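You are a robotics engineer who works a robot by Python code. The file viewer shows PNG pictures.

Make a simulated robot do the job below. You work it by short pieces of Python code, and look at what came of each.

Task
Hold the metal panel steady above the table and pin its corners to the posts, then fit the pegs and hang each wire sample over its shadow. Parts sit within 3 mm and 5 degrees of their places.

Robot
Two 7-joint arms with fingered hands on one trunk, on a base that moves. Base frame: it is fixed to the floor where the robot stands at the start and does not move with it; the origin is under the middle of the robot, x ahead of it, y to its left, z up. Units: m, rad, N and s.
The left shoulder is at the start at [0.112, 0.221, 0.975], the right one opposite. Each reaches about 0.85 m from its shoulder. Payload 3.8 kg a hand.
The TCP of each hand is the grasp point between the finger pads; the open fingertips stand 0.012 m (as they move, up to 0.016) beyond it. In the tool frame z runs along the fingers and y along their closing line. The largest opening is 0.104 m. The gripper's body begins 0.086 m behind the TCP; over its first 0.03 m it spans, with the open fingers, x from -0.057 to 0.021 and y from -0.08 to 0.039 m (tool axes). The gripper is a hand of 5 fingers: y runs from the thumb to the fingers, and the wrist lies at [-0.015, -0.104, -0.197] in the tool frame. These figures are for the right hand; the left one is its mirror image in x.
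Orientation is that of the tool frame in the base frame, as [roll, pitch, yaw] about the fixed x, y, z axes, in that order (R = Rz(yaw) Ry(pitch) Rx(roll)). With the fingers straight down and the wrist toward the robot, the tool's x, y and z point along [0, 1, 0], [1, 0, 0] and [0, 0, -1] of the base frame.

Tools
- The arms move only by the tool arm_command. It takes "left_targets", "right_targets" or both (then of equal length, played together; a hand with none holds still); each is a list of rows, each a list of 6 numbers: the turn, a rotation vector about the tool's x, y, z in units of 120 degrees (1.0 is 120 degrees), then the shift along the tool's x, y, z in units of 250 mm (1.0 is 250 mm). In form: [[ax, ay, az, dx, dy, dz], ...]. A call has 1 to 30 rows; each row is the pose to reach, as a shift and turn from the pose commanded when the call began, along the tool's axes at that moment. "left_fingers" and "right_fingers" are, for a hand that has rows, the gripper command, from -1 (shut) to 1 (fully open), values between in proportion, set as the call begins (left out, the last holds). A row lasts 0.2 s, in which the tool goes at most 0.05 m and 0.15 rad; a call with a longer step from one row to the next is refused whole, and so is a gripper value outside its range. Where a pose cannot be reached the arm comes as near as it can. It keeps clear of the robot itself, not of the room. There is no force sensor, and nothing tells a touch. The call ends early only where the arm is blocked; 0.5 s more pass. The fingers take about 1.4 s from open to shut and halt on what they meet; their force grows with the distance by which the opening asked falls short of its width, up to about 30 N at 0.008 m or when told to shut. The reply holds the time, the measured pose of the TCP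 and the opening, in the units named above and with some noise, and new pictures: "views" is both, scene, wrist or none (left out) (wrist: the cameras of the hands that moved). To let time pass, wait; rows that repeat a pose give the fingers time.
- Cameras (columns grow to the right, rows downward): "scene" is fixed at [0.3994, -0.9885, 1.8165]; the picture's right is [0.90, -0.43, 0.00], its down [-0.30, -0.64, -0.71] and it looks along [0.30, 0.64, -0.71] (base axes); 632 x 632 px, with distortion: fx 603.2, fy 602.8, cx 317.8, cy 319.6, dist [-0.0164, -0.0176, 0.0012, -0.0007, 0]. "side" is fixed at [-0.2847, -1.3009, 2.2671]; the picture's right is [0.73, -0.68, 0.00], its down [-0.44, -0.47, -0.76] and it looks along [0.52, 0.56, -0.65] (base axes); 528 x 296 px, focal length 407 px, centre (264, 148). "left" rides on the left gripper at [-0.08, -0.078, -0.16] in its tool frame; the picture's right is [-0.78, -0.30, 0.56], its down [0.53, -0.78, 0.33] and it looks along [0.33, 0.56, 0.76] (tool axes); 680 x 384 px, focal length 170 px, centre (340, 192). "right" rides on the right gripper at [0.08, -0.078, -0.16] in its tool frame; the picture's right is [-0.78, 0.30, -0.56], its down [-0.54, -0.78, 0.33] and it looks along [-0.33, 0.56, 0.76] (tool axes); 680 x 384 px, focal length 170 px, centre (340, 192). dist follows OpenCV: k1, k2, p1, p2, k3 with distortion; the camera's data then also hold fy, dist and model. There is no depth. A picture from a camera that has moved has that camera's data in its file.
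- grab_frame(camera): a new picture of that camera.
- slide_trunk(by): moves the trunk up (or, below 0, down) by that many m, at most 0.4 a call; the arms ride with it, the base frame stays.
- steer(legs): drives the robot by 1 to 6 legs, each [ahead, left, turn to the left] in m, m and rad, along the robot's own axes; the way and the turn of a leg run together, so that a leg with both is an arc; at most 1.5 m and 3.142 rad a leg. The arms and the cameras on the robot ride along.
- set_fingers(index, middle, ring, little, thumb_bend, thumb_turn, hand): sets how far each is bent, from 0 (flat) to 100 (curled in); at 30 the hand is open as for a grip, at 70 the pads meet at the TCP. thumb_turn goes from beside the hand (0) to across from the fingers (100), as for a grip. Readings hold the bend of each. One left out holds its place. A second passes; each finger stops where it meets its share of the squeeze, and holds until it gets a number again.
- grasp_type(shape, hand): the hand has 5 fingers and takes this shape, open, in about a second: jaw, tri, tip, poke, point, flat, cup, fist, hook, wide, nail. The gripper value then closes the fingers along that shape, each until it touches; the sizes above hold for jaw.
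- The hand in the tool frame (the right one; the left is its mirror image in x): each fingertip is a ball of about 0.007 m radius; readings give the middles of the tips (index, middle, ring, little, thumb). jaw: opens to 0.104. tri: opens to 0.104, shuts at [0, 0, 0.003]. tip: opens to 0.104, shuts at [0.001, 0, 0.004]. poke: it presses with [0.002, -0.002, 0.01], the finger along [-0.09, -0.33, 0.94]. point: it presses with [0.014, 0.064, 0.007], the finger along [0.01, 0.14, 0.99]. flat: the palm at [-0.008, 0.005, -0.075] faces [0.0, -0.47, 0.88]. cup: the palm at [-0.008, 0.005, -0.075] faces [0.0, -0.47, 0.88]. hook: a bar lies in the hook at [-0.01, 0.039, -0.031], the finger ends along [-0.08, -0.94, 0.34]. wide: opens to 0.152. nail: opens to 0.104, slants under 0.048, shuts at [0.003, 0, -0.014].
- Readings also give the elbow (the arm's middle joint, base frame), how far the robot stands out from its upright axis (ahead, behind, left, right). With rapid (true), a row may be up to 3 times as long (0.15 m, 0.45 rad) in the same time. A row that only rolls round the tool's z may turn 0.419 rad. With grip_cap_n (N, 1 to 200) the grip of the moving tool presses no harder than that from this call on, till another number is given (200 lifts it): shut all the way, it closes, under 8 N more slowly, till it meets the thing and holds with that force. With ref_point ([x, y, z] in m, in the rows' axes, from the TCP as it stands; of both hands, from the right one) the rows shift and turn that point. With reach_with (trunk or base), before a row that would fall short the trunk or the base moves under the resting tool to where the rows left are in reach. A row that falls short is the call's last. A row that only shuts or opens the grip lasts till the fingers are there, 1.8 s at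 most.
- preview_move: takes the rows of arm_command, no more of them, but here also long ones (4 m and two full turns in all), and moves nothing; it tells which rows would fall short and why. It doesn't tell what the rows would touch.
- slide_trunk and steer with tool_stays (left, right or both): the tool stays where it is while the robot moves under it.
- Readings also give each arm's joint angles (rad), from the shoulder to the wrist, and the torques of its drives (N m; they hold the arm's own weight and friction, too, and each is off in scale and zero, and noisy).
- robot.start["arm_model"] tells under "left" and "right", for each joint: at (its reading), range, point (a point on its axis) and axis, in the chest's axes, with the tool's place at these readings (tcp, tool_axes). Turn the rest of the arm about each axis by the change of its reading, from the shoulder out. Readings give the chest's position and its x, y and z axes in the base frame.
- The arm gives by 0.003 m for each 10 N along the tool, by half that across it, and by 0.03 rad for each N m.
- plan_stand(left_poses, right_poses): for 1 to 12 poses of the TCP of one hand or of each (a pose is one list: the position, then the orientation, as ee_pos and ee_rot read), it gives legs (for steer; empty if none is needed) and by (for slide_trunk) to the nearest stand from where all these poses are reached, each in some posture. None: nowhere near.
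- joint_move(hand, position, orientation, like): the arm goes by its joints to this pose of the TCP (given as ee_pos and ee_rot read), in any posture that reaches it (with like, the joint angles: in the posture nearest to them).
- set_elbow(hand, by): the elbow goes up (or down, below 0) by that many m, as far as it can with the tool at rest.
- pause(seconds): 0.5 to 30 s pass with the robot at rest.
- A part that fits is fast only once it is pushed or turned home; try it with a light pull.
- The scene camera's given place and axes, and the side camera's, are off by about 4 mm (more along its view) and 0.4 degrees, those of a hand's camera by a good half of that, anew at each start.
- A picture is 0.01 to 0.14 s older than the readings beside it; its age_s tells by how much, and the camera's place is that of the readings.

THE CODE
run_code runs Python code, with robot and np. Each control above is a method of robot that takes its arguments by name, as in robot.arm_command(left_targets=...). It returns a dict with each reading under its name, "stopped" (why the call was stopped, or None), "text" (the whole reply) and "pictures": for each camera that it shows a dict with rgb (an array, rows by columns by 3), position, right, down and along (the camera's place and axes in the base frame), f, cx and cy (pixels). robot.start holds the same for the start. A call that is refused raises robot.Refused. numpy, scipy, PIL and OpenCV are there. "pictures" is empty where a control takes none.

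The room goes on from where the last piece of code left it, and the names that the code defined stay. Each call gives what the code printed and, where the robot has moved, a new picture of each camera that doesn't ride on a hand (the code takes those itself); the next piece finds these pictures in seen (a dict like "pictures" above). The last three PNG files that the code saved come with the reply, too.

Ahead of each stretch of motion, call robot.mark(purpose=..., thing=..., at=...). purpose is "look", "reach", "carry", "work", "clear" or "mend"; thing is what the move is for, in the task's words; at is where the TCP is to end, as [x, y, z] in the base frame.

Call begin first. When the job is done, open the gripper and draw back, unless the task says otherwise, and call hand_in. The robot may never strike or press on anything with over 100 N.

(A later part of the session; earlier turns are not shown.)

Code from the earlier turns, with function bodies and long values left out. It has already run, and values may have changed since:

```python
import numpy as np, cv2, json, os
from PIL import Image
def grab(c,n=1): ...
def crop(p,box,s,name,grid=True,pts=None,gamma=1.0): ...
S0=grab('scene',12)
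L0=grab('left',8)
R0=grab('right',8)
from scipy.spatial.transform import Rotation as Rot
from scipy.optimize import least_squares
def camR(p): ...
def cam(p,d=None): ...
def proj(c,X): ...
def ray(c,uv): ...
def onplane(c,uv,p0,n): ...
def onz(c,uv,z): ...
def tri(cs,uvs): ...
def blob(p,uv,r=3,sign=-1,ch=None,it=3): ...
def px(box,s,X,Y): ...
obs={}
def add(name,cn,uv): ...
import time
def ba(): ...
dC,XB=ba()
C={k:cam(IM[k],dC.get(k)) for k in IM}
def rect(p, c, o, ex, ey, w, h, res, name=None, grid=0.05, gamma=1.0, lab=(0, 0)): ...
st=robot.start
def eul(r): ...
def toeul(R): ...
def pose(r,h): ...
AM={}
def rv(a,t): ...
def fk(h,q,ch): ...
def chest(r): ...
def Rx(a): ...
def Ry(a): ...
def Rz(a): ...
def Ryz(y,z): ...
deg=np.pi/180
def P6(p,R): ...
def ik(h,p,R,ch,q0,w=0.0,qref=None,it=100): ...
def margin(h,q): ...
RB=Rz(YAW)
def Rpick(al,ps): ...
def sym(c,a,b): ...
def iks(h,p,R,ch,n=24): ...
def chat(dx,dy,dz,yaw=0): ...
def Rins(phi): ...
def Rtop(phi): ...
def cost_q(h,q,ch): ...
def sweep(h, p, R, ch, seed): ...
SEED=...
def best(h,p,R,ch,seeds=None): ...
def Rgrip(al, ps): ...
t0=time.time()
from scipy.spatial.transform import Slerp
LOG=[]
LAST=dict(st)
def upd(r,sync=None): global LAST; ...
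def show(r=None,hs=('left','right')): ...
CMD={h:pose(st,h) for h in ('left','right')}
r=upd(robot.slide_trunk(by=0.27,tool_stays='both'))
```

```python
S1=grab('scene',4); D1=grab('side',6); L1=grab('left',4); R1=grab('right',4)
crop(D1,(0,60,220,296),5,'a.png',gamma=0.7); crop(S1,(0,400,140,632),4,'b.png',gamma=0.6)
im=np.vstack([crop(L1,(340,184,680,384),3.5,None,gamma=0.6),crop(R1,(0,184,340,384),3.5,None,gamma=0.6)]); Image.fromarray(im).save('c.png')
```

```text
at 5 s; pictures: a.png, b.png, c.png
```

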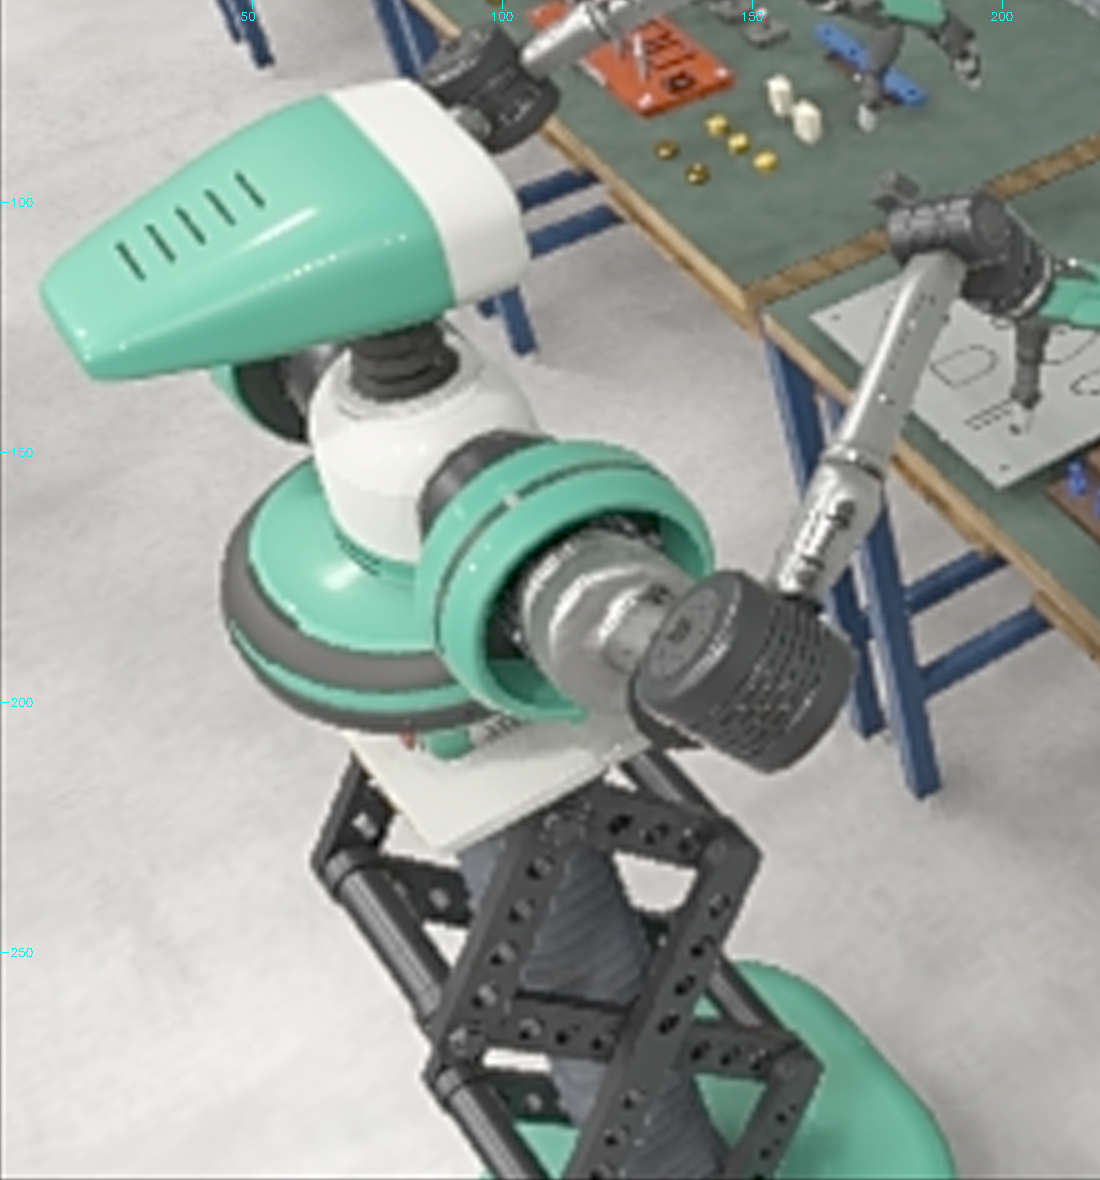

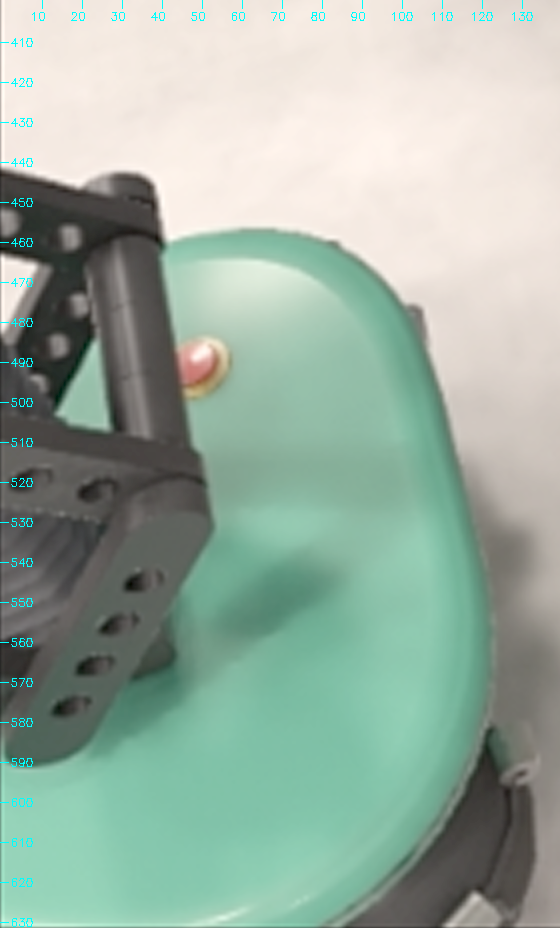

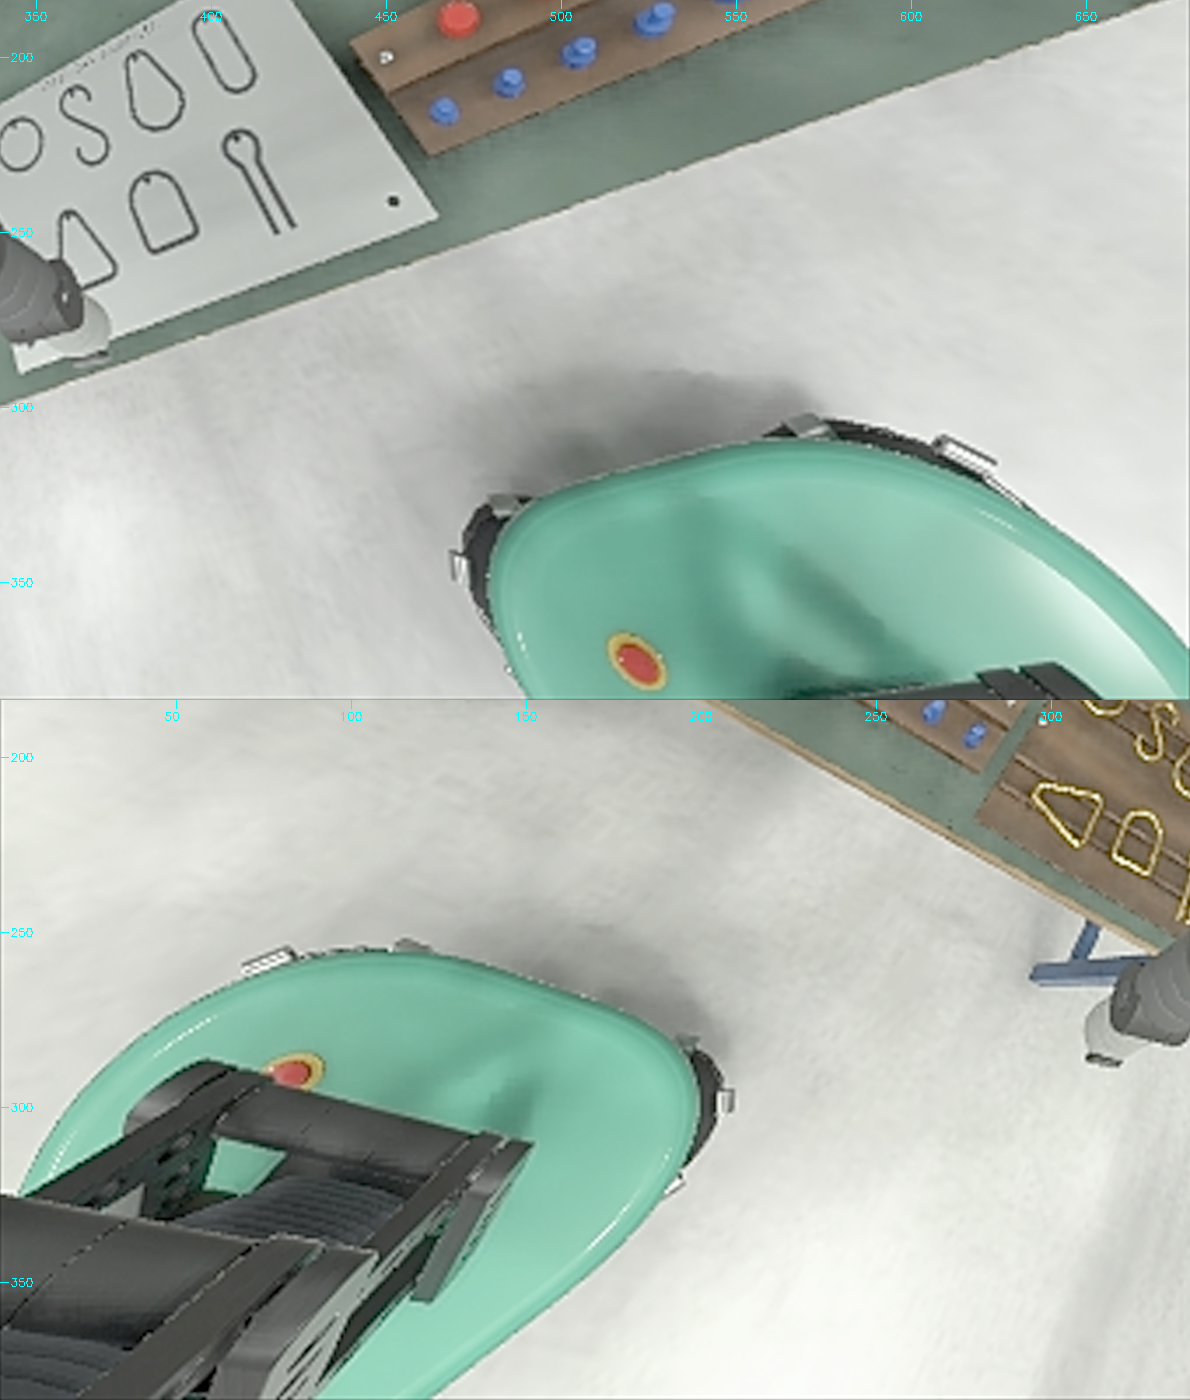

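```python
print(onplane(C['D'],[152,230],[0,-0.128,0],[0,1,0]),onplane(C['D'],[164,273],[0,-0.128,0],[0,1,0]),sym(C['R'],[59,287],[151,310]),onplane(cam(R1,dC['R']),[107,341],[0,-0.128,0],[0,1,0]))
ch1=chest(LAST)
def chat(dx,dy,yaw=0): return Rz(yaw)@np.array([-0.0229,0,1.2793])+[dx,dy,0],Rz(yaw)@ch1[1]
for s in [(0.31,0.04,-0.3),(0.31,0.08,-0.4),(0.32,0.06,-0.3),(0.29,0.08,-0.45)]:
    ch=chat(*s); print('stand',s,'linkage corner x',(Rz(s[2])@[0.11,0.128,0])[0]+s[0])
    for nm,p,R in [('pre',[0.815,0.237,0.887],Rgrip(25*deg,10*deg)),('pre30',[0.815,0.237,0.887],Rgrip(30*deg,10*deg)),('hold',[0.84,-0.17,1.22],Rgrip(90*deg,10*deg))]:
        q,c=best('left',p,R,ch); print('  ',nm,None if q is None else np.round(q,2),round(c,2))
    for nm,p,f in [('pin1',[0.635,-0.22,0.9],Rtop),('pin4',[0.64,-0.04,0.9],Rtop),('TR',[0.82,-0.341,1.218],Rins),('TL',[0.83,0,1.218],Rins),('BR',[0.82,-0.341,0.998],Rins),('BL',[0.83,0,0.998],Rins),('pegL',[0.585,0,0.88],Rtop),('ring',[0.72,-0.36,0.875],Rtop),('cotter',[0.56,-0.57,0.875],Rtop),('hring',[0.82,-0.055,1.18],Rins)]:
        print('  ',nm,[float(round(best('right',p,f(a*deg),ch)[1],2)) for a in (-45,0,45,90,135)])
```

```text
[ 0.1254 -0.128   0.8209] [ 0.1251 -0.128   0.4825] (array([0.1162, 0.1263, 0.4677]), array([ 0.0764, -0.2968, -0.0884,  0.3434])) [ 0.1183 -0.128   0.8027]
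stand (0.31, 0.04, -0.3) linkage corner x 0.4529136002564681
   pre [ 1.36  0.73 -1.92  0.78  2.09 -1.51  0.35] 0.05
   pre30 [ 1.3   0.84 -1.73  0.96  1.9  -1.46  0.44] 0.0
   hold [ 1.87  0.23 -1.53  1.36  1.19 -1.46  1.46] 0.0
   pin1 [0.13, 0.1, 0.09, 0.18, 0.0]
   pin4 [0.31, 0.29, 0.05, 0.06, 0.02]
   TR [0.02, 0.0, 0.0, 0.0, 0.0]
   TL [0.22, 0.62, 0.05, 0.0, 0.0]
   BR [0.18, 0.0, 0.0, 0.0, 0.0]
   BL [0.25, 0.42, 0.26, 0.0, 0.0]
   pegL [0.36, 0.52, 0.26, 0.11, 0.11]
   ring [0.08, 0.0, 0.0, 0.0, 0.0]
   cotter [0.0, 0.0, 0.0, 0.0, 0.0]
   hring [0.04, 0.17, 0.0, 0.0, 0.0]
stand (0.31, 0.08, -0.4) linkage corner x 0.4611622571558246
   pre [ 1.26  0.89 -1.71  0.97  1.95 -1.5   0.5 ] 0.0
   pre30 [ 1.16  0.97 -1.52  1.11  1.8  -1.47  0.57] 0.0
   hold [ 1.87  0.23 -1.54  1.31  1.18 -1.49  1.5 ] 0.0
   pin1 [0.13, 0.06, 0.03, 0.04, 0.0]
   pin4 [0.34, 0.23, 0.01, 0.05, 0.0]
   TR [0.01, 0.0, 0.0, 0.0, 0.0]
   TL [0.13, 0.44, 0.01, 0.0, 0.0]
   BR [0.07, 0.0, 0.0, 0.0, 0.0]
   BL [0.22, 0.26, 0.18, 0.0, 0.0]
   pegL [0.35, 0.44, 0.15, 0.14, 0.08]
   ring [0.18, 0.0, 0.0, 0.0, 0.0]
   cotter [0.0, 0.0, 0.0, 0.0, 0.52]
   hring [0.0, 0.09, 0.0, 0.0, 0.0]
stand (0.32, 0.06, -0.3) linkage corner x 0.4629136002564681
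   pre [ 1.37  0.75 -1.91  0.88  2.07 -1.48  0.42] 0.0
   pre30 [ 1.19  0.86 -1.53  1.04  1.77 -1.5   0.52] 0.0
   hold [ 1.87  0.17 -1.54  1.32  1.19 -1.46  1.48] 0.0
   pin1 [0.12, 0.12, 0.14, 0.21, 0.0]
   pin4 [0.18, 0.19, 0.06, 0.13, 0.05]
   TR [0.02, 0.01, 0.0, 0.0, 0.0]
   TL [0.12, 0.46, 0.01, 0.0, 0.0]
   BR [0.12, 0.0, 0.0, 0.0, 0.0]
   BL [0.13, 0.25, 0.11, 0.0, 0.0]
   pegL [0.21, 0.38, 0.21, 0.21, 0.19]
   ring [0.06, 0.0, 0.0, 0.0, 0.0]
   cotter [0.0, 0.0, 0.0, 0.0, 0.0]
   hring [0.01, 0.09, 0.0, 0.0, 0.0]
stand (0.29, 0.08, -0.45) linkage corner x 0.44472476962503193
   pre [ 1.34  0.88 -1.9   0.88  2.1  -1.47  0.43] 0.0
   pre30 [ 1.16  0.99 -1.51  1.04  1.82 -1.48  0.53] 0.0
   hold [ 1.86  0.29 -1.55  1.29  1.17 -1.48  1.47] 0.0
   pin1 [0.15, 0.05, 0.0, 0.0, 0.0]
   pin4 [0.62, 0.35, 0.01, 0.0, 0.0]
   TR [0.02, 0.0, 0.0, 0.0, 0.0]
   TL [0.22, 0.52, 0.07, 0.0, 0.0]
   BR [0.12, 0.0, 0.0, 0.19, 0.27]
   BL [0.41, 0.48, 0.48, 0.08, 0.0]
   pegL [0.59, 0.54, 0.11, 0.04, 0.01]
   ring [9.0, 0.0, 0.0, 0.0, 0.0]
   cotter [0.01, 0.0, 0.0, 0.0, 9.0]
   hring [0.04, 0.11, 0.0, 0.0, 0.0]
at 5 s; pictures: none, as the robot has not moved
```

```python
def rvec(R): return Rot.from_matrix(R).as_rotvec()
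def rmat(v): return Rot.from_rotvec(v).as_matrix()
def dense(W,blend=0.03,L=0.3):
    # polyline through poses with rounded corners (quadratic blends)
    def mix(a,b,t): return (a[0]+(b[0]-a[0])*t, rmat(rvec(b[1]@a[1].T)*t)@a[1])
    def dist(a,b): return max(np.linalg.norm(b[0]-a[0]),L*np.linalg.norm(rvec(b[1]@a[1].T)),1e-9)
    W=[(np.array(w[0],float),w[1]) for w in W]; bl=list(blend) if np.ndim(blend) else [blend]*len(W)
    out=[W[0]]; cur=W[0]
    for i in range(1,len(W)):
        if i<len(W)-1 and bl[i-1]>0:
            d0,d1=dist(W[i-1],W[i]),dist(W[i],W[i+1])
            a=mix(W[i],W[i-1],min(0.5,bl[i-1]/d0)); b=mix(W[i],W[i+1],min(0.5,bl[i-1]/d1))
            out+=[mix(cur,a,t) for t in np.linspace(0,1,21)[1:]]
            out+=[mix(mix(a,W[i],t),mix(W[i],b,t),t) for t in np.linspace(0,1,17)[1:]]; cur=b
        else:
            out+=[mix(cur,W[i],t) for t in np.linspace(0,1,21)[1:]]; cur=W[i]
    return out
def sample(D,v=0.04,w=0.13,acc=2.5,n=None,v0=None,v1=None):
    # v, w: most per row; v0, v1: (speed per row, length) of slow stretches at the start and end
    P=np.array([d[0] for d in D]); Rs=Rot.from_matrix(np.array([d[1] for d in D]))
    dl=np.linalg.norm(np.diff(P,axis=0),axis=1); da=(Rs[1:]*Rs[:-1].inv()).magnitude()
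    cl=np.r_[0,np.cumsum(dl)]; mid=(cl[1:]+cl[:-1])/2; vv=np.full(len(dl),v)
    if v0: vv=np.minimum(vv,v0[0]+np.clip(mid-v0[1],0,None)*0.7)
    if v1: vv=np.minimum(vv,v1[0]+np.clip(cl[-1]-mid-v1[1],0,None)*0.7)
    s=np.r_[0,np.cumsum(np.maximum(dl/vv,da/w)+1e-9)]; S=s[-1]
    a=min(acc,S*0.75+0.01); N=n or max(1,int(np.ceil(S+a)))
    a=min(a,N/2); t=np.arange(1,N+1.)
    g=np.where(t<a,t*t/(2*a),np.where(t>N-a,N-a-(N-t)**2/(2*a),t-a/2))/(N-a)*S
    g=np.clip(g,0,S); Ri=Slerp(s,Rs)(g).as_matrix()
    return [(np.array([np.interp(x,s,P[:,k]) for k in range(3)]),Ri[i]) for i,x in enumerate(g)]
def plan(h,W,blend=0.03,**k): return sample(dense([CMD[h]]+list(W),blend),**k)
def rows(h,T,base=None):
    p0,R0=base or CMD[h]
    return [[float(x) for x in np.r_[rvec(R0.T@R)/(2*np.pi/3),R0.T@(p-p0)/0.25]] for p,R in T]
def gval(o): return float(np.clip(o/0.104*2-1,-1,1))
def sim(h,T,q=None,ch=None,pr=3):
    q=np.array(LAST[h+'_joint angles']) if q is None else q; ch=ch or chest(LAST); Q=[]
    for i,(p,R) in enumerate(T):
        q2,e=ik(h,p,R,ch,q,it=20); dq=np.abs(q2-q).max(); q=q2; Q.append(q)
        if pr and (i%pr==pr-1 or i==len(T)-1 or e>1e-3): print(i,np.round(p,3),np.round(q,2),'m %.2f dq %.2f e %.4f'%(margin(h,q),dq,e),'elbow',np.round(fk(h,q,ch)[2][3],2))
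    return Q
def prev(h,T): 
    r=robot.preview_move(**{h+'_targets':rows(h,T[:30])}); print(r['text']); return r
def run(h,T,g=None,cap=None,views=None,other=None,g2=None):
    i=0; r=None; o='left' if h=='right' else 'right'
    while i<len(T):
        part=T[i:i+30]; kw={h+'_targets':rows(h,part)}
        if other: kw[o+'_targets']=rows(o,other[i:i+30])
        if i==0:
            if g is not None: kw[h+'_fingers']=g
            if g2 is not None: kw[o+'_fingers']=g2
            if cap: kw['grip_cap_n']=cap
        r=upd(robot.arm_command(**kw)); CMD[h]=part[-1]
        if other: CMD[o]=other[i:i+30][-1]
        e=np.linalg.norm(pose(r,h)[0]-part[-1][0])
        if r['stopped'] or e>0.015:
            print('!! short by',e); print(r['text'][:600]); CMD[h]=pose(r,h); break
        i+=30
    return r
STAND=np.array([0.30,0.08,-0.4])
def tobody(p,R,s=STAND): return Rz(-s[2])@(np.array(p)-[s[0],s[1],0]),Rz(-s[2])@R
pre=tobody([0.825,0.237,0.99],Rgrip(35*deg,10*deg)); print(pre[0])
T=plan('left',[pre]); print(len(T)); sim('left',T); prev('left',T);
```

```text
[0.4224 0.3491 0.99  ]
12
2 [0.538 0.202 1.226] [ 1.64  0.81 -1.16  1.59  1.28 -1.65  0.81] m 0.36 dq 0.06 e 0.0000 elbow [0.24 0.41 1.3 ]
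5 [0.493 0.259 1.135] [ 1.47  0.98 -1.17  1.59  1.45 -1.66  0.83] m 0.35 dq 0.06 e 0.0000 elbow [0.2  0.45 1.26]
8 [0.449 0.316 1.043] [ 1.29  1.08 -1.22  1.46  1.6  -1.65  0.77] m 0.36 dq 0.06 e 0.0000 elbow [0.18 0.47 1.24]
11 [0.422 0.349 0.99 ] [ 1.19  1.08 -1.25  1.3   1.68 -1.66  0.69] m 0.35 dq 0.02 e 0.0000 elbow [0.17 0.47 1.22]
every row is in reach
left fingertips at the last pose, as now bent (base frame): [[0.455, 0.354, 0.941], [0.447, 0.368, 0.938], [0.442, 0.385, 0.938], [0.446, 0.406, 0.95], [0.39, 0.336, 1.037]]
at 5 s; pictures: scene, side
```

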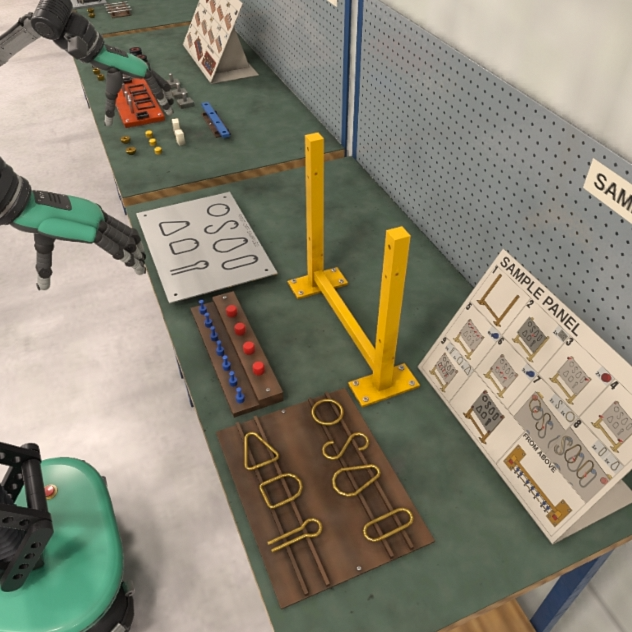

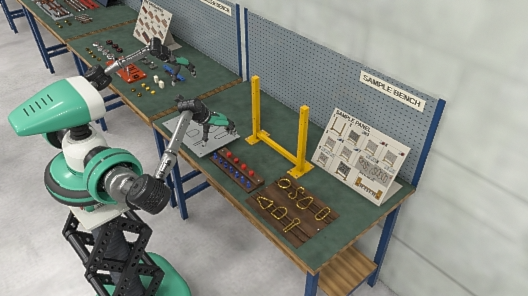

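```python
SA=grab('scene',30); DA=grab('side',12); RA=grab('right',12); LA=grab('left',12)
print(np.abs(SA['f32'][180:600,150:440]-S0['f32'][180:600,150:440]).mean())
robot.mark(purpose='reach',thing='metal panel',at=[0.78,0.237,0.887])
run('left',T,g=gval(0.024)); show(); print(LAST['left_fingertips'])
L2=grab('left',6); L2['st']=LAST; crop(L2,(0,0,680,384),2,'a.png',gamma=0.8);
```

```text
2.6472907
left [0.4246 0.3499 0.9892] [-2.176  0.101  2.077] open 0.0239  dev mm [ 2.2  0.8 -0.8] mrad [-0. -2.  1.]
   q [1.206, 1.086, -1.269, 1.306, 1.689, -1.651, 0.688] tau [12.42, 4.28, 7.03, 1.77, 0.28, -0.07, 0.07] bend [61.0, 61.0, 61.0, 61.0, 61.0, 100.0]
right [ 0.3919 -0.3061  1.3093] [3.141 0.    1.569] open 0.1035  dev mm [-0.3  0.2  1.3] mrad [0. 0. 0.]
   q [0.257, 1.991, 0.337, 2.08, -1.286, 1.29, -2.515] tau [5.92, 7.86, 6.1, -4.2, -0.44, -0.71, -0.06] bend [30.0, 30.0, 30.0, 30.0, 30.0, 97.0]
t 7.5 base [0.0015, 0.0011, -0.002] chest [-0.0205, 0.0006, 1.2784] [0.9995, 0.0, -0.0322]
[[-0.0058, 0.0192, 0.0035], [0.0108, 0.019, 0.0041], [0.0269, 0.0202, 0.0002], [0.0429, 0.0213, -0.0118], [-0.0006, -0.02, 0.0028]]
at 7 s; pictures: scene, side, a.png
```

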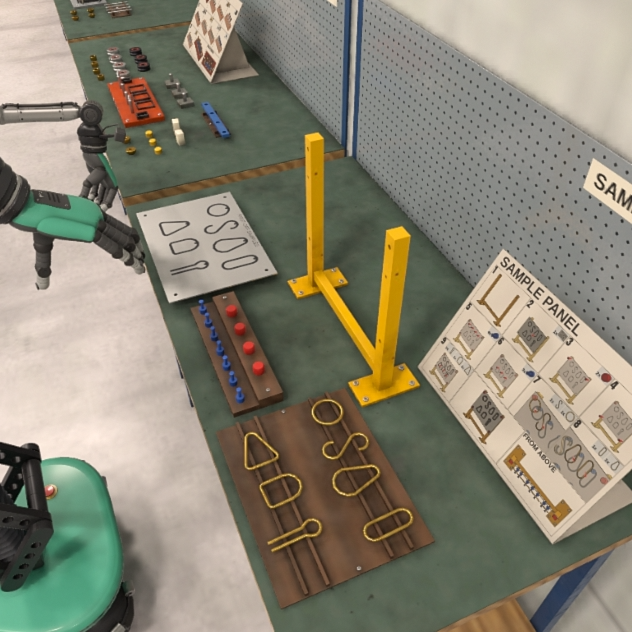

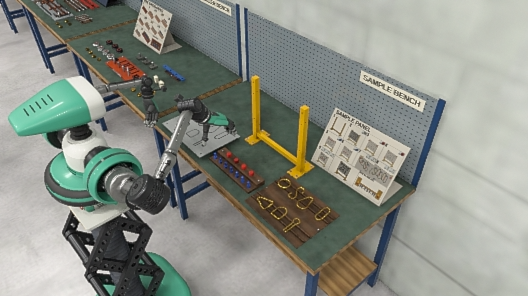

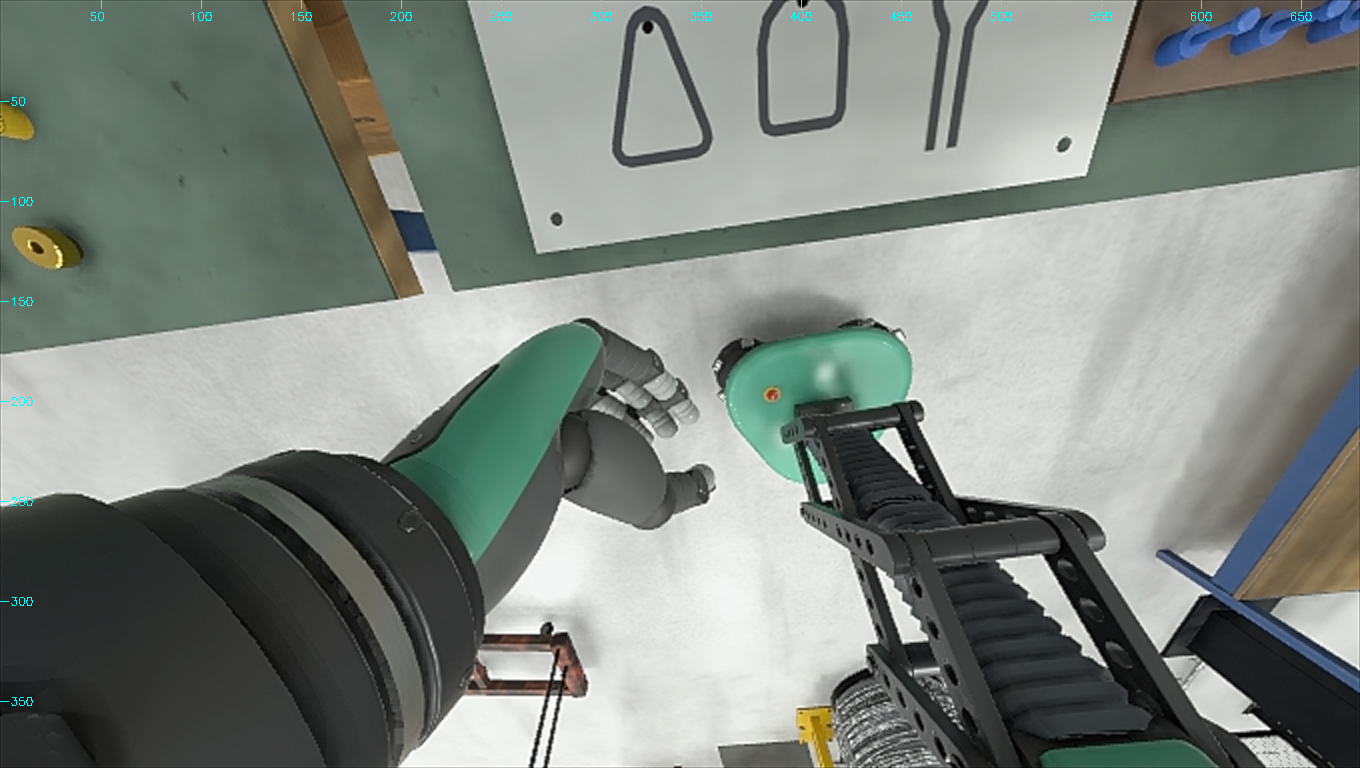

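```python
old={h:CMD[h] for h in CMD}; b0=LAST['robot x, y, heading']
r=upd(robot.steer(legs=[[0.280,0.139,-0.4]]),sync=['left','right']); show(); print(r['text'][:300]); print(LAST['stands out'])
L3=grab('left',8); L3['st']=LAST; R3=grab('right',8); R3['st']=LAST; S3=grab('scene',6); S3['st']=LAST
crop(L3,(0,0,680,384),2,'a.png',gamma=0.8); crop(R3,(0,0,680,384),2,'b.png',gamma=0.8);
```

```text
left [0.8188 0.2459 0.9902] [-2.181  0.1    1.686] open 0.0239  dev mm [0. 0. 0.] mrad [0. 0. 0.]
   q [1.206, 1.086, -1.269, 1.307, 1.688, -1.653, 0.688] tau [11.99, 4.21, 6.95, 1.84, 0.33, 0.03, 0.06] bend [61.0, 61.0, 61.0, 61.0, 61.0, 100.0]
right [ 0.5398 -0.3489  1.3079] [3.14  0.001 1.178] open 0.1039  dev mm [0. 0. 0.] mrad [0. 0. 0.]
   q [0.257, 1.991, 0.337, 2.079, -1.285, 1.29, -2.515] tau [6.55, 7.79, 5.84, -4.03, -0.55, -0.75, -0.02] bend [30.0, 30.0, 30.0, 30.0, 30.0, 97.0]
t 10.3 base [0.2956, 0.084, -0.395] chest [0.2743, 0.0924, 1.2773] [0.9242, -0.3807, -0.031]
clock: 10.3
left_ee_pos: [0.8188, 0.2459, 0.9902]
left_ee_rot: [-2.181, 0.1, 1.686]
left_opening: 0.0239
left_shape: jaw
left_bend: [61.0, 61.0, 61.0, 61.0, 61.0, 100.0]
left_fingertips: [[-0.0058, 0.0192, 0.0035], [0.0108, 0.019, 0.0041], [0.0269, 0.0202, 0.0002], [0.0429, 0.0213, -0.0118], [-0.000
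[0.544, 0.362, 0.527, 0.563]
at 10 s; pictures: scene, side, a.png, b.png
```

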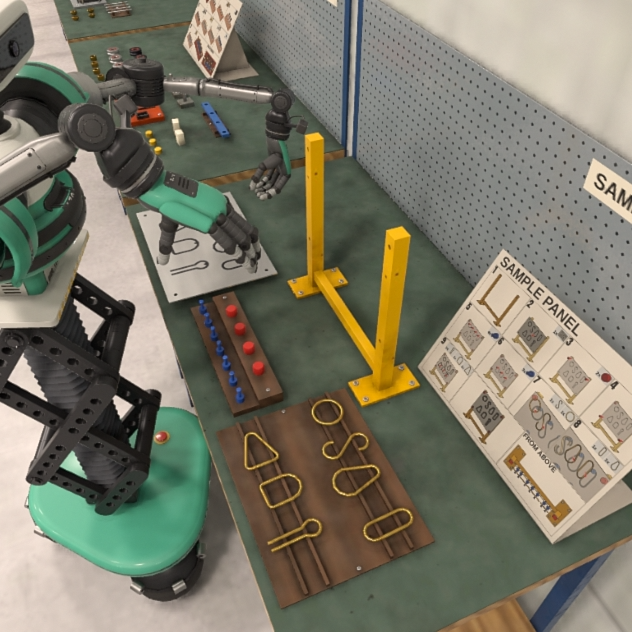

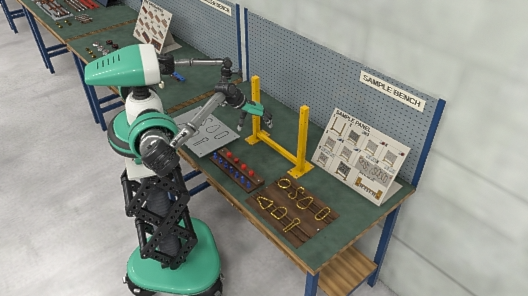

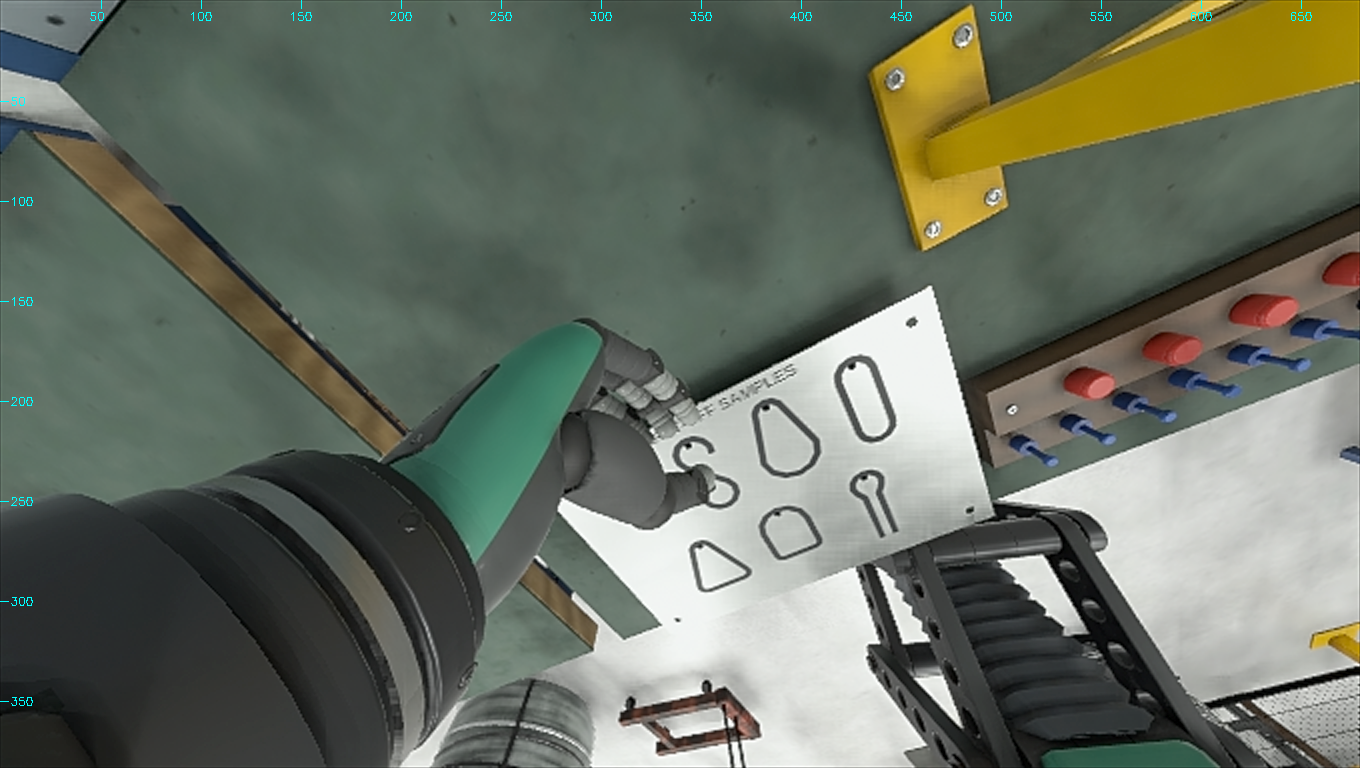

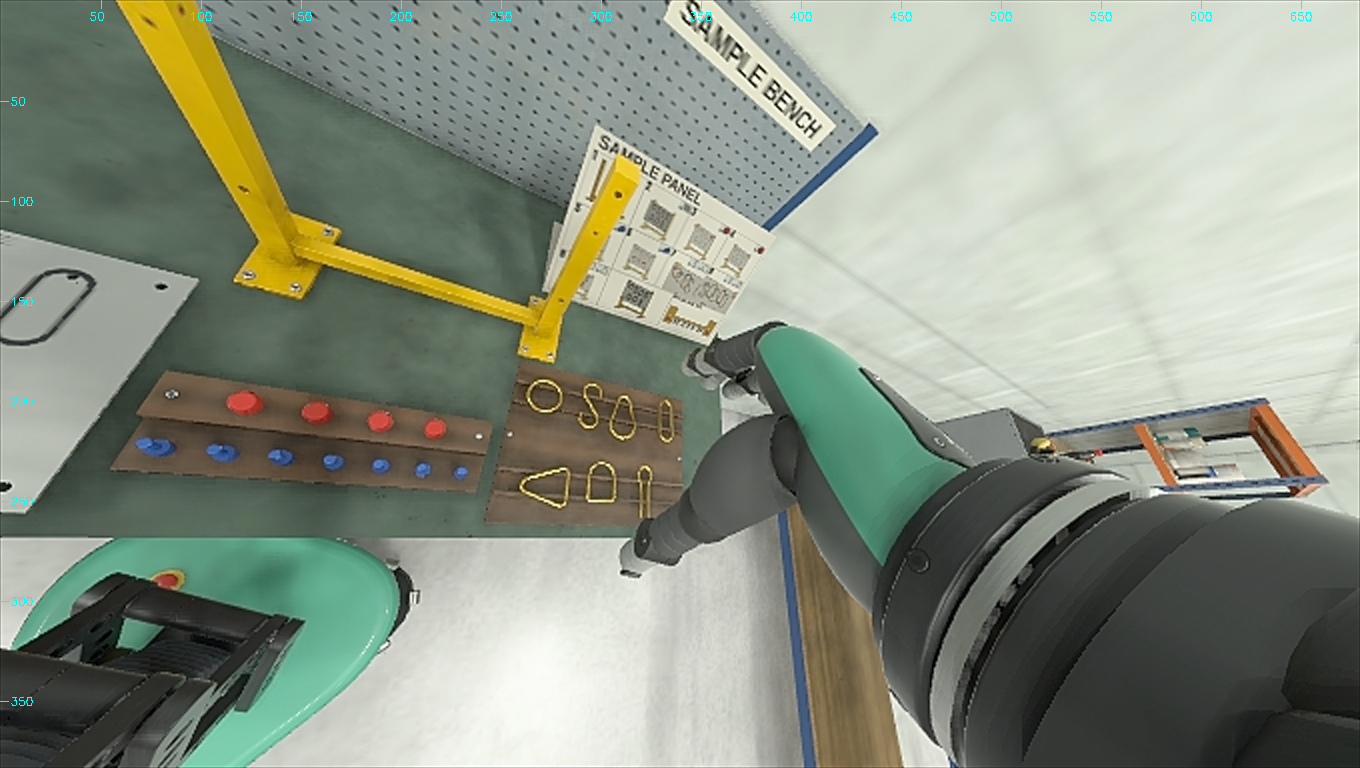

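```python
PIC={'S':SA,'L0':L0,'R0':R0,'L2':L2,'L3':L3,'R3':R3}
OB={}
for n,o in obs.items():
    for k,uv in o.items(): OB[(n,{'S':'S','L':'L0','R':'R0'}[k])]=uv
LM={n:XB[n].copy() for n in XB}; LM['fL4']=onz(C['S'],obs['fL4']['S'],0.8677)
MO={k:dC[k].copy() for k in 'SLR'}; MO['D']=np.zeros(6); PD={}
def camof(k):
    d=MO[k[0]]+PD.get(k,0); return cam(PIC[k],d)
def sheet(k,ns,name,w=14,s=6,pts=None):
    c=camof(k); tiles=[]
    for n in ns:
        uv=proj(c,LM[n]); q=[uv]
        im=crop(PIC[k],(uv[0]-w,uv[1]-w,uv[0]+w,uv[1]+w),s,None,grid=False,pts=q)
        im=cv2.resize(im,(2*w*s,2*w*s))
        if (n,k) in OB:
            o=(OB[(n,k)]-np.round(uv-w)+0.5)*s-0.5; cv2.drawMarker(im,(int(round(o[0])),int(round(o[1]))),(0,255,0),cv2.MARKER_CROSS,9,1)
        cv2.putText(im,n+' %d,%d'%tuple(np.round(uv-w)),(2,12),0,.4,(0,255,255),1); tiles.append(im)
    while len(tiles)%8: tiles.append(np.zeros_like(tiles[0]))
    im=np.vstack([np.hstack(tiles[i:i+8]) for i in range(0,len(tiles),8)])
    if name: Image.fromarray(im).save(name)
    return im
def autoobs(k,ns):
    c=camof(k)
    for n in ns:
        uv=proj(c,LM[n]); dep=(LM[n]-c['t'])@c['R'][:,2]; ang=np.linalg.norm(LM[n]-c['t'])/dep
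        r=max(2.3,c['f']*0.0065/dep*ang**0.8)
        if n[0] in 'ph' or n[0]=='m': OB[(n,k)]=blob(PIC[k],uv,r,-1,ch=[1,0,0],it=5)
        elif n[0]!='c': OB[(n,k)]=blob(PIC[k],uv,r*1.15,1,ch=[0,0,1],it=5)
A={'L2':['pBL','pBR','cBL','cBR'],'L3':['pTR','pBR','pBL','cTR','cBR','fL1','fL2','fL3','fL4','rk1'],'R3':['pTR','pBR','cTR','cBR','fL1','fL2','fL4','fR1','fR2','rk1','rk2','tr1','hBL','hTR','hBR','mR']}
for k,ns in A.items(): autoobs(k,ns)
Image.fromarray(np.vstack([sheet(k,ns,None) for k,ns in A.items()])).save('a.png')
```

```text
at 10 s; pictures: a.png
```

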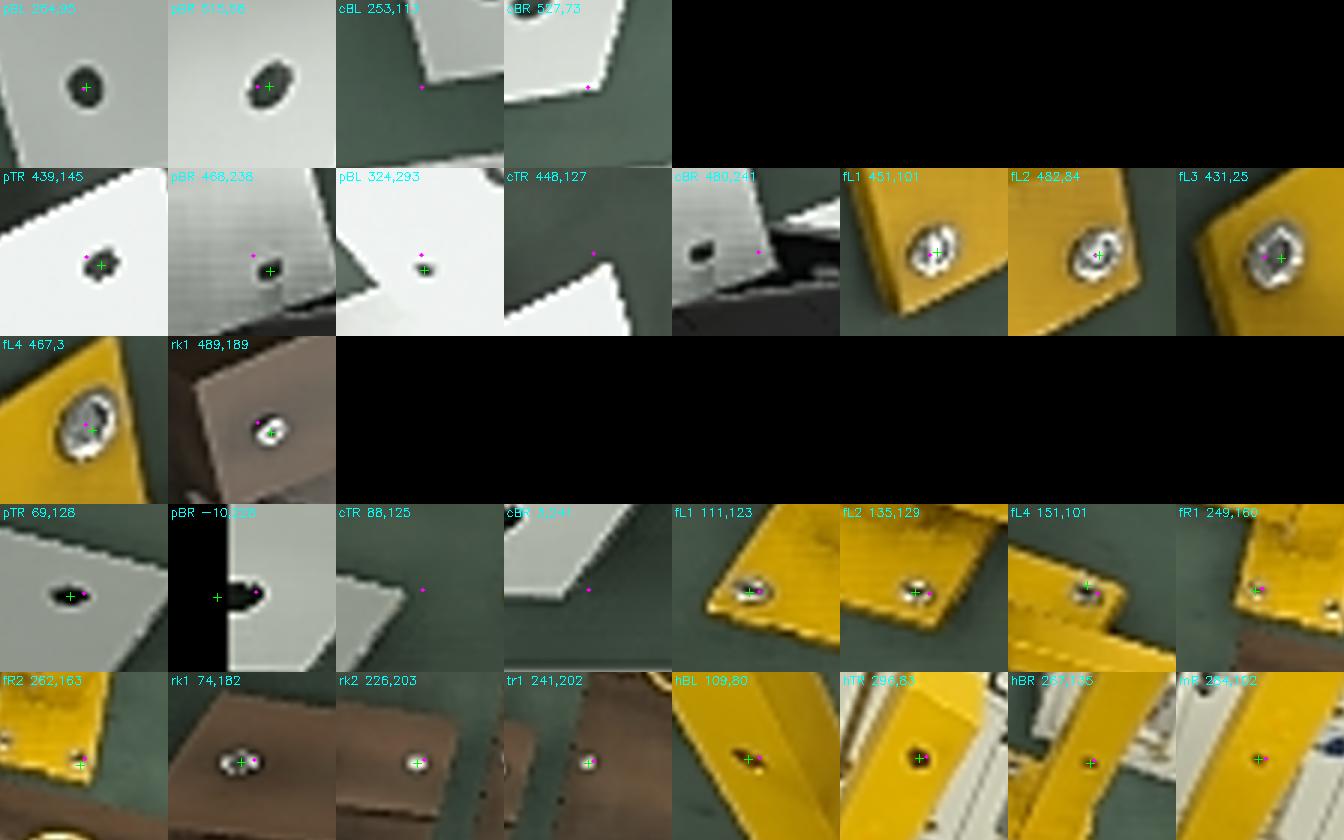

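```python
del OB[('pBR','R3')]
OB[('cBL','L2')]=np.array([268.0,126.5]);OB[('cBR','L2')]=np.array([542.7,87.7]);OB[('cTR','L3')]=np.array([465.2,141.8]);OB[('cBR','L3')]=np.array([497.2,257.5]);OB[('cTR','R3')]=np.array([99.3,139.3]);OB[('cBR','R3')]=np.array([11.5,256.2])
OB[('pBL','S')]=obs['pBL']['S']; OB[('fL4','S')]=obs['fL4']['S']
STD={'S':0,'L0':0,'R0':0,'L2':0}   # stand of each picture; default 1
SO={0:np.zeros(3),1:np.zeros(3)}
def camx(k,mo,pd,so):
    c=cam(PIC[k],mo[k[0]]+pd.get(k,0)); s=STD.get(k,1)
    if k[0] in 'LR' and s!=1:
        o=so[s]; c['R']=Rz(o[2])@c['R']; c['t']=Rz(o[2])@c['t']+[o[0],o[1],0]
    return c
def camof(k): return camx(k,MO,PD,SO)
def sig(n,k): return (0.35 if n[0] in 'cfrt' else 0.25)*(1.6 if k=='L3' and n[0] in 'fr' else 1)
def BA(extra=None,verbose=True):
    global MO,PD,SO
    ns=sorted({n for n,k in OB}); ks=sorted({k for n,k in OB if k[0] in 'LR'})
    ix={n:i for i,n in enumerate(ns)}
    byk={k:[n for n,kk in OB if kk==k] for k in {k for n,k in OB}}
    U={k:np.array([OB[(n,k)] for n in v]) for k,v in byk.items()}; SG={k:np.array([sig(n,k) for n in v])[:,None] for k,v in byk.items()}; I={k:[ix[n] for n in v] for k,v in byk.items()}
    def un(x):
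        mo={c:x[6*i:6*i+6] for i,c in enumerate('SLRD')}; so={0:x[24:27],1:np.zeros(3)}; pd={k:x[27+6*i:33+6*i] for i,k in enumerate(ks)}
        return mo,so,pd,x[27+6*len(ks):].reshape(-1,3)
    def f(x):
        mo,so,pd,XX=un(x); X={n:XX[i] for n,i in ix.items()}; r=[]
        for k in byk: r.append(((proj(camx(k,mo,pd,so),XX[I[k]])-U[k])/SG[k]).ravel())
        for c in 'SD': r.append(mo[c]/np.array([.005,.005,.005,.003,.003,.005]))
        for c in 'LR': r.append(mo[c]/np.array([.004]*3+[.002]*3))
        for k in ks: r.append(pd[k]/np.array([.0015]*3+[.0008]*3))
        r.append(so[0]/[.002,.002,.002])
        zs=np.array([X[n][2] for n in ns if n[0]=='f']); r.append((zs-zs.mean())/0.0004)
        zs=np.array([X[n][2] for n in ns if n[0] in 'pc']); r.append((zs-zs.mean())/0.0004)
        r.append([(X['hTL'][2]-X['hTR'][2])/.0002,(X['hBL'][2]-X['hBR'][2])/.0002,(X['rk1'][2]-X['rk2'][2])/.0003])
        r.append((X['hTL'][:2]-X['hBL'][:2])/.0002); r.append((X['hTR'][:2]-X['hBR'][:2])/.0002)
        d=lambda a,b: np.linalg.norm(X[a]-X[b])
        r.append(np.array([d('pTL','pTR')-d('hTL','hTR'),d('pBL','pBR')-d('hTL','hTR'),d('pTL','pBL')-d('hTL','hBL'),d('pTR','pBR')-d('hTL','hBL'),d('pTL','pBR')-d('pTR','pBL')])/.0002)
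        if extra: r.append(extra(X))
        return np.concatenate(r)
    x0=np.r_[np.concatenate([MO[c] for c in 'SLRD']),SO[0],np.concatenate([PD.get(k,np.zeros(6)) for k in ks]),np.concatenate([LM[n] for n in ns])]
    s=least_squares(f,x0,loss='soft_l1',x_scale=0.001,max_nfev=30)
    MO,SO,PD,XX=un(s.x)
    for n,i in ix.items(): LM[n]=XX[i].copy()
    if verbose:
        print('rms',np.sqrt(np.mean(s.fun**2)),len(s.fun)); print({k:np.round(v*1e3,1) for k,v in MO.items()}); print('stand',np.round(SO[0]*1e3,1)); 
        for k in ks: print(k,np.round(PD[k]*1e3,1))
        for (n,k),uv in OB.items():
            e=proj(camof(k),LM[n])-uv
            if np.abs(e).max()>0.7: print('  outlier',n,k,np.round(e,1))
    return s
s=BA()
for n in sorted(LM): print(n,LM[n])
print(np.linalg.norm(LM['hTL']-LM['hTR']),np.linalg.norm(LM['hTL']-LM['hBL']))
```

```text
rms 0.7602166867994096 273
{'S': array([ 2.6, -1.9,  2.4,  1. , -2.6,  4.6]), 'L': array([ 3.9, -0.4,  0.5,  0.1, -0.1,  0.1]), 'R': array([-0.1, -1.6,  4.3,  1.5,  0.6, -0.5]), 'D': array([-0.,  0.,  0., -0.,  0., -0.])}
stand [-0.6  0.5 -0.3]
L0 [-1.   0.5  0.5  0.1  0.1 -0. ]
L2 [ 0.3  0.7 -0.4  0.1 -0.1 -0.8]
L3 [ 1.1 -1.7 -0.  -0.2 -0.1  0.8]
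R0 [-0.6 -0.9  0.3 -0.3  0.  -0.2]
R3 [0.6 0.6 0.1 0.5 0.  0.1]
  outlier hTL S [1.6 0.5]
  outlier fL2 R0 [-0.8  0.5]
  outlier fL3 L0 [1.  0.7]
  outlier fR2 R0 [-0.3 -1. ]
  outlier fL1 L3 [0.4 0.7]
  outlier fL4 R3 [-0.1  1.3]
cBL [0.54   0.4378 0.888 ]
cBR [0.524  0.0567 0.8882]
cTL [0.8012 0.4272 0.888 ]
cTR [0.7852 0.0457 0.8879]
fL1 [0.8145 0.022  0.87  ]
fL2 [ 0.8133 -0.0222  0.87  ]
fL3 [0.9196 0.0176 0.8703]
fL4 [ 0.9176 -0.0264  0.8701]
fR1 [ 0.8007 -0.3172  0.8702]
fR2 [ 0.7992 -0.3626  0.8701]
fR3 [ 0.9058 -0.3214  0.8701]
fR4 [ 0.9042 -0.3668  0.8701]
hBL [ 0.8471 -0.001   1.0004]
hBR [ 0.8338 -0.3411  1.0004]
hTL [ 0.847  -0.0009  1.2203]
hTR [ 0.8338 -0.3411  1.2202]
mL [0.8484 0.0007 1.156 ]
mR [ 0.8344 -0.3392  1.1559]
pBL [0.5596 0.4165 0.888 ]
pBR [0.5452 0.0763 0.8881]
pTL [0.7793 0.4072 0.8881]
pTR [0.765  0.0671 0.8881]
rk1 [0.6428 0.0169 0.8899]
rk2 [ 0.6305 -0.2731  0.8899]
tr1 [ 0.6441 -0.3171  0.865 ]
0.3404363666509302 0.21991780817321618
at 10 s; pictures: none, as the robot has not moved
```

```python
def samp(k,X,ch=None):
    uv=proj(camof(k),X).astype(np.float32); im=PIC[k]['f32']
    return cv2.remap(im,uv[...,0],uv[...,1],cv2.INTER_LINEAR)
def grid(x0,x1,y0,y1,z,res=0.001):
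    xx,yy=np.meshgrid(np.arange(x0,x1,res),np.arange(y0,y1,res),indexing='ij'); return np.stack([xx,yy,np.full_like(xx,z)],-1)
def hp(a): a=np.log(a.mean(2)+5); return cv2.GaussianBlur(a,(0,0),1.5)-cv2.GaussianBlur(a,(0,0),8)
for a,b,box in [('S','L3',(0.83,1.0,0.30,0.42)),('L0','L3',(0.84,1.0,0.08,0.25)),('S','R3',(0.69,0.79,-0.28,-0.02)),('S','L2',(0.53,0.62,0.45,0.50))]:
    zs=np.arange(0.852,0.874,0.001); cc=[np.corrcoef(hp(samp(a,grid(*box,z))).ravel(),hp(samp(b,grid(*box,z))).ravel())[0,1] for z in zs]
    print(a,b,zs[np.argmax(cc)],np.round(cc,2))
im=np.hstack([crop(L2,(215,133,240,158),16,None),crop(L3,(300,305,325,330),16,None),crop(L0,(320,290,345,315),16,None)]); Image.fromarray(im).save('a.png')
```

```text
S L3 0.852 [ 0.08  0.08  0.07  0.07  0.06  0.06  0.06  0.05  0.05  0.05  0.05  0.04  0.04  0.04  0.03  0.03  0.02  0.02  0.01  0.01  0.   -0.   -0.  ]
L0 L3 0.859 [0.49 0.54 0.6  0.65 0.69 0.73 0.75 0.76 0.76 0.75 0.72 0.69 0.65 0.61 0.56 0.51 0.47 0.42 0.38 0.34 0.3  0.27 0.24]
S R3 0.859 [0.71 0.75 0.79 0.83 0.86 0.88 0.89 0.9  0.89 0.87 0.85 0.81 0.77 0.72 0.68 0.63 0.58 0.53 0.48 0.44 0.4  0.36 0.32]
S L2 0.863 [ 0.01  0.01 -0.01 -0.03 -0.05 -0.06 -0.05 -0.04 -0.02 -0.    0.01  0.02  0.01 -0.01 -0.06 -0.13 -0.21 -0.3  -0.39 -0.48 -0.55 -0.6  -0.63]
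at 10 s; pictures: a.png
```

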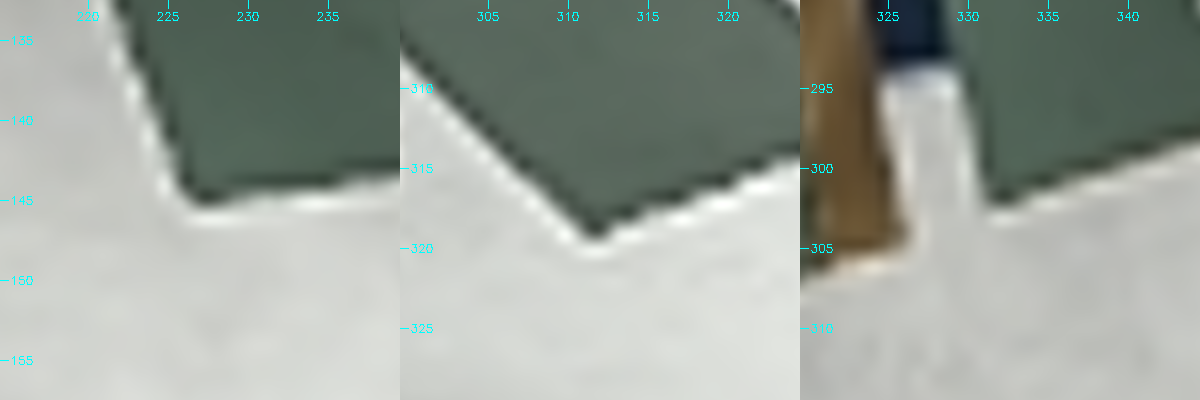

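```python
print(tri([camof('L2'),camof('L3'),camof('L0')],[[226.2,145.6],[311.7,319.8],[331.2,302.8]]))
CS=camof('S'); pl,Rl=pose(LAST,'left'); S3=grab('scene',16)
tips=pl+np.array(LAST['left_fingertips'])@Rl.T
crop(S3,(240,120,310,210),12,'a.png',gamma=0.6,pts=proj(CS,tips))
crop(L3,(270,150,380,275),9,'b.png',gamma=0.6,pts=proj(camof('L3'),tips));
print(np.round(tips,4))
```

```text
(array([0.5244, 0.5271, 0.8595]), array([ 0.2976, -0.0418, -0.444 ,  0.188 , -0.0679,  0.0405]))
[[0.8277 0.2393 0.9731]
 [0.8252 0.2557 0.9713]
 [0.8273 0.2721 0.9709]
 [0.8357 0.2898 0.9753]
 [0.805  0.2452 1.005 ]]
at 10 s; pictures: a.png, b.png
```

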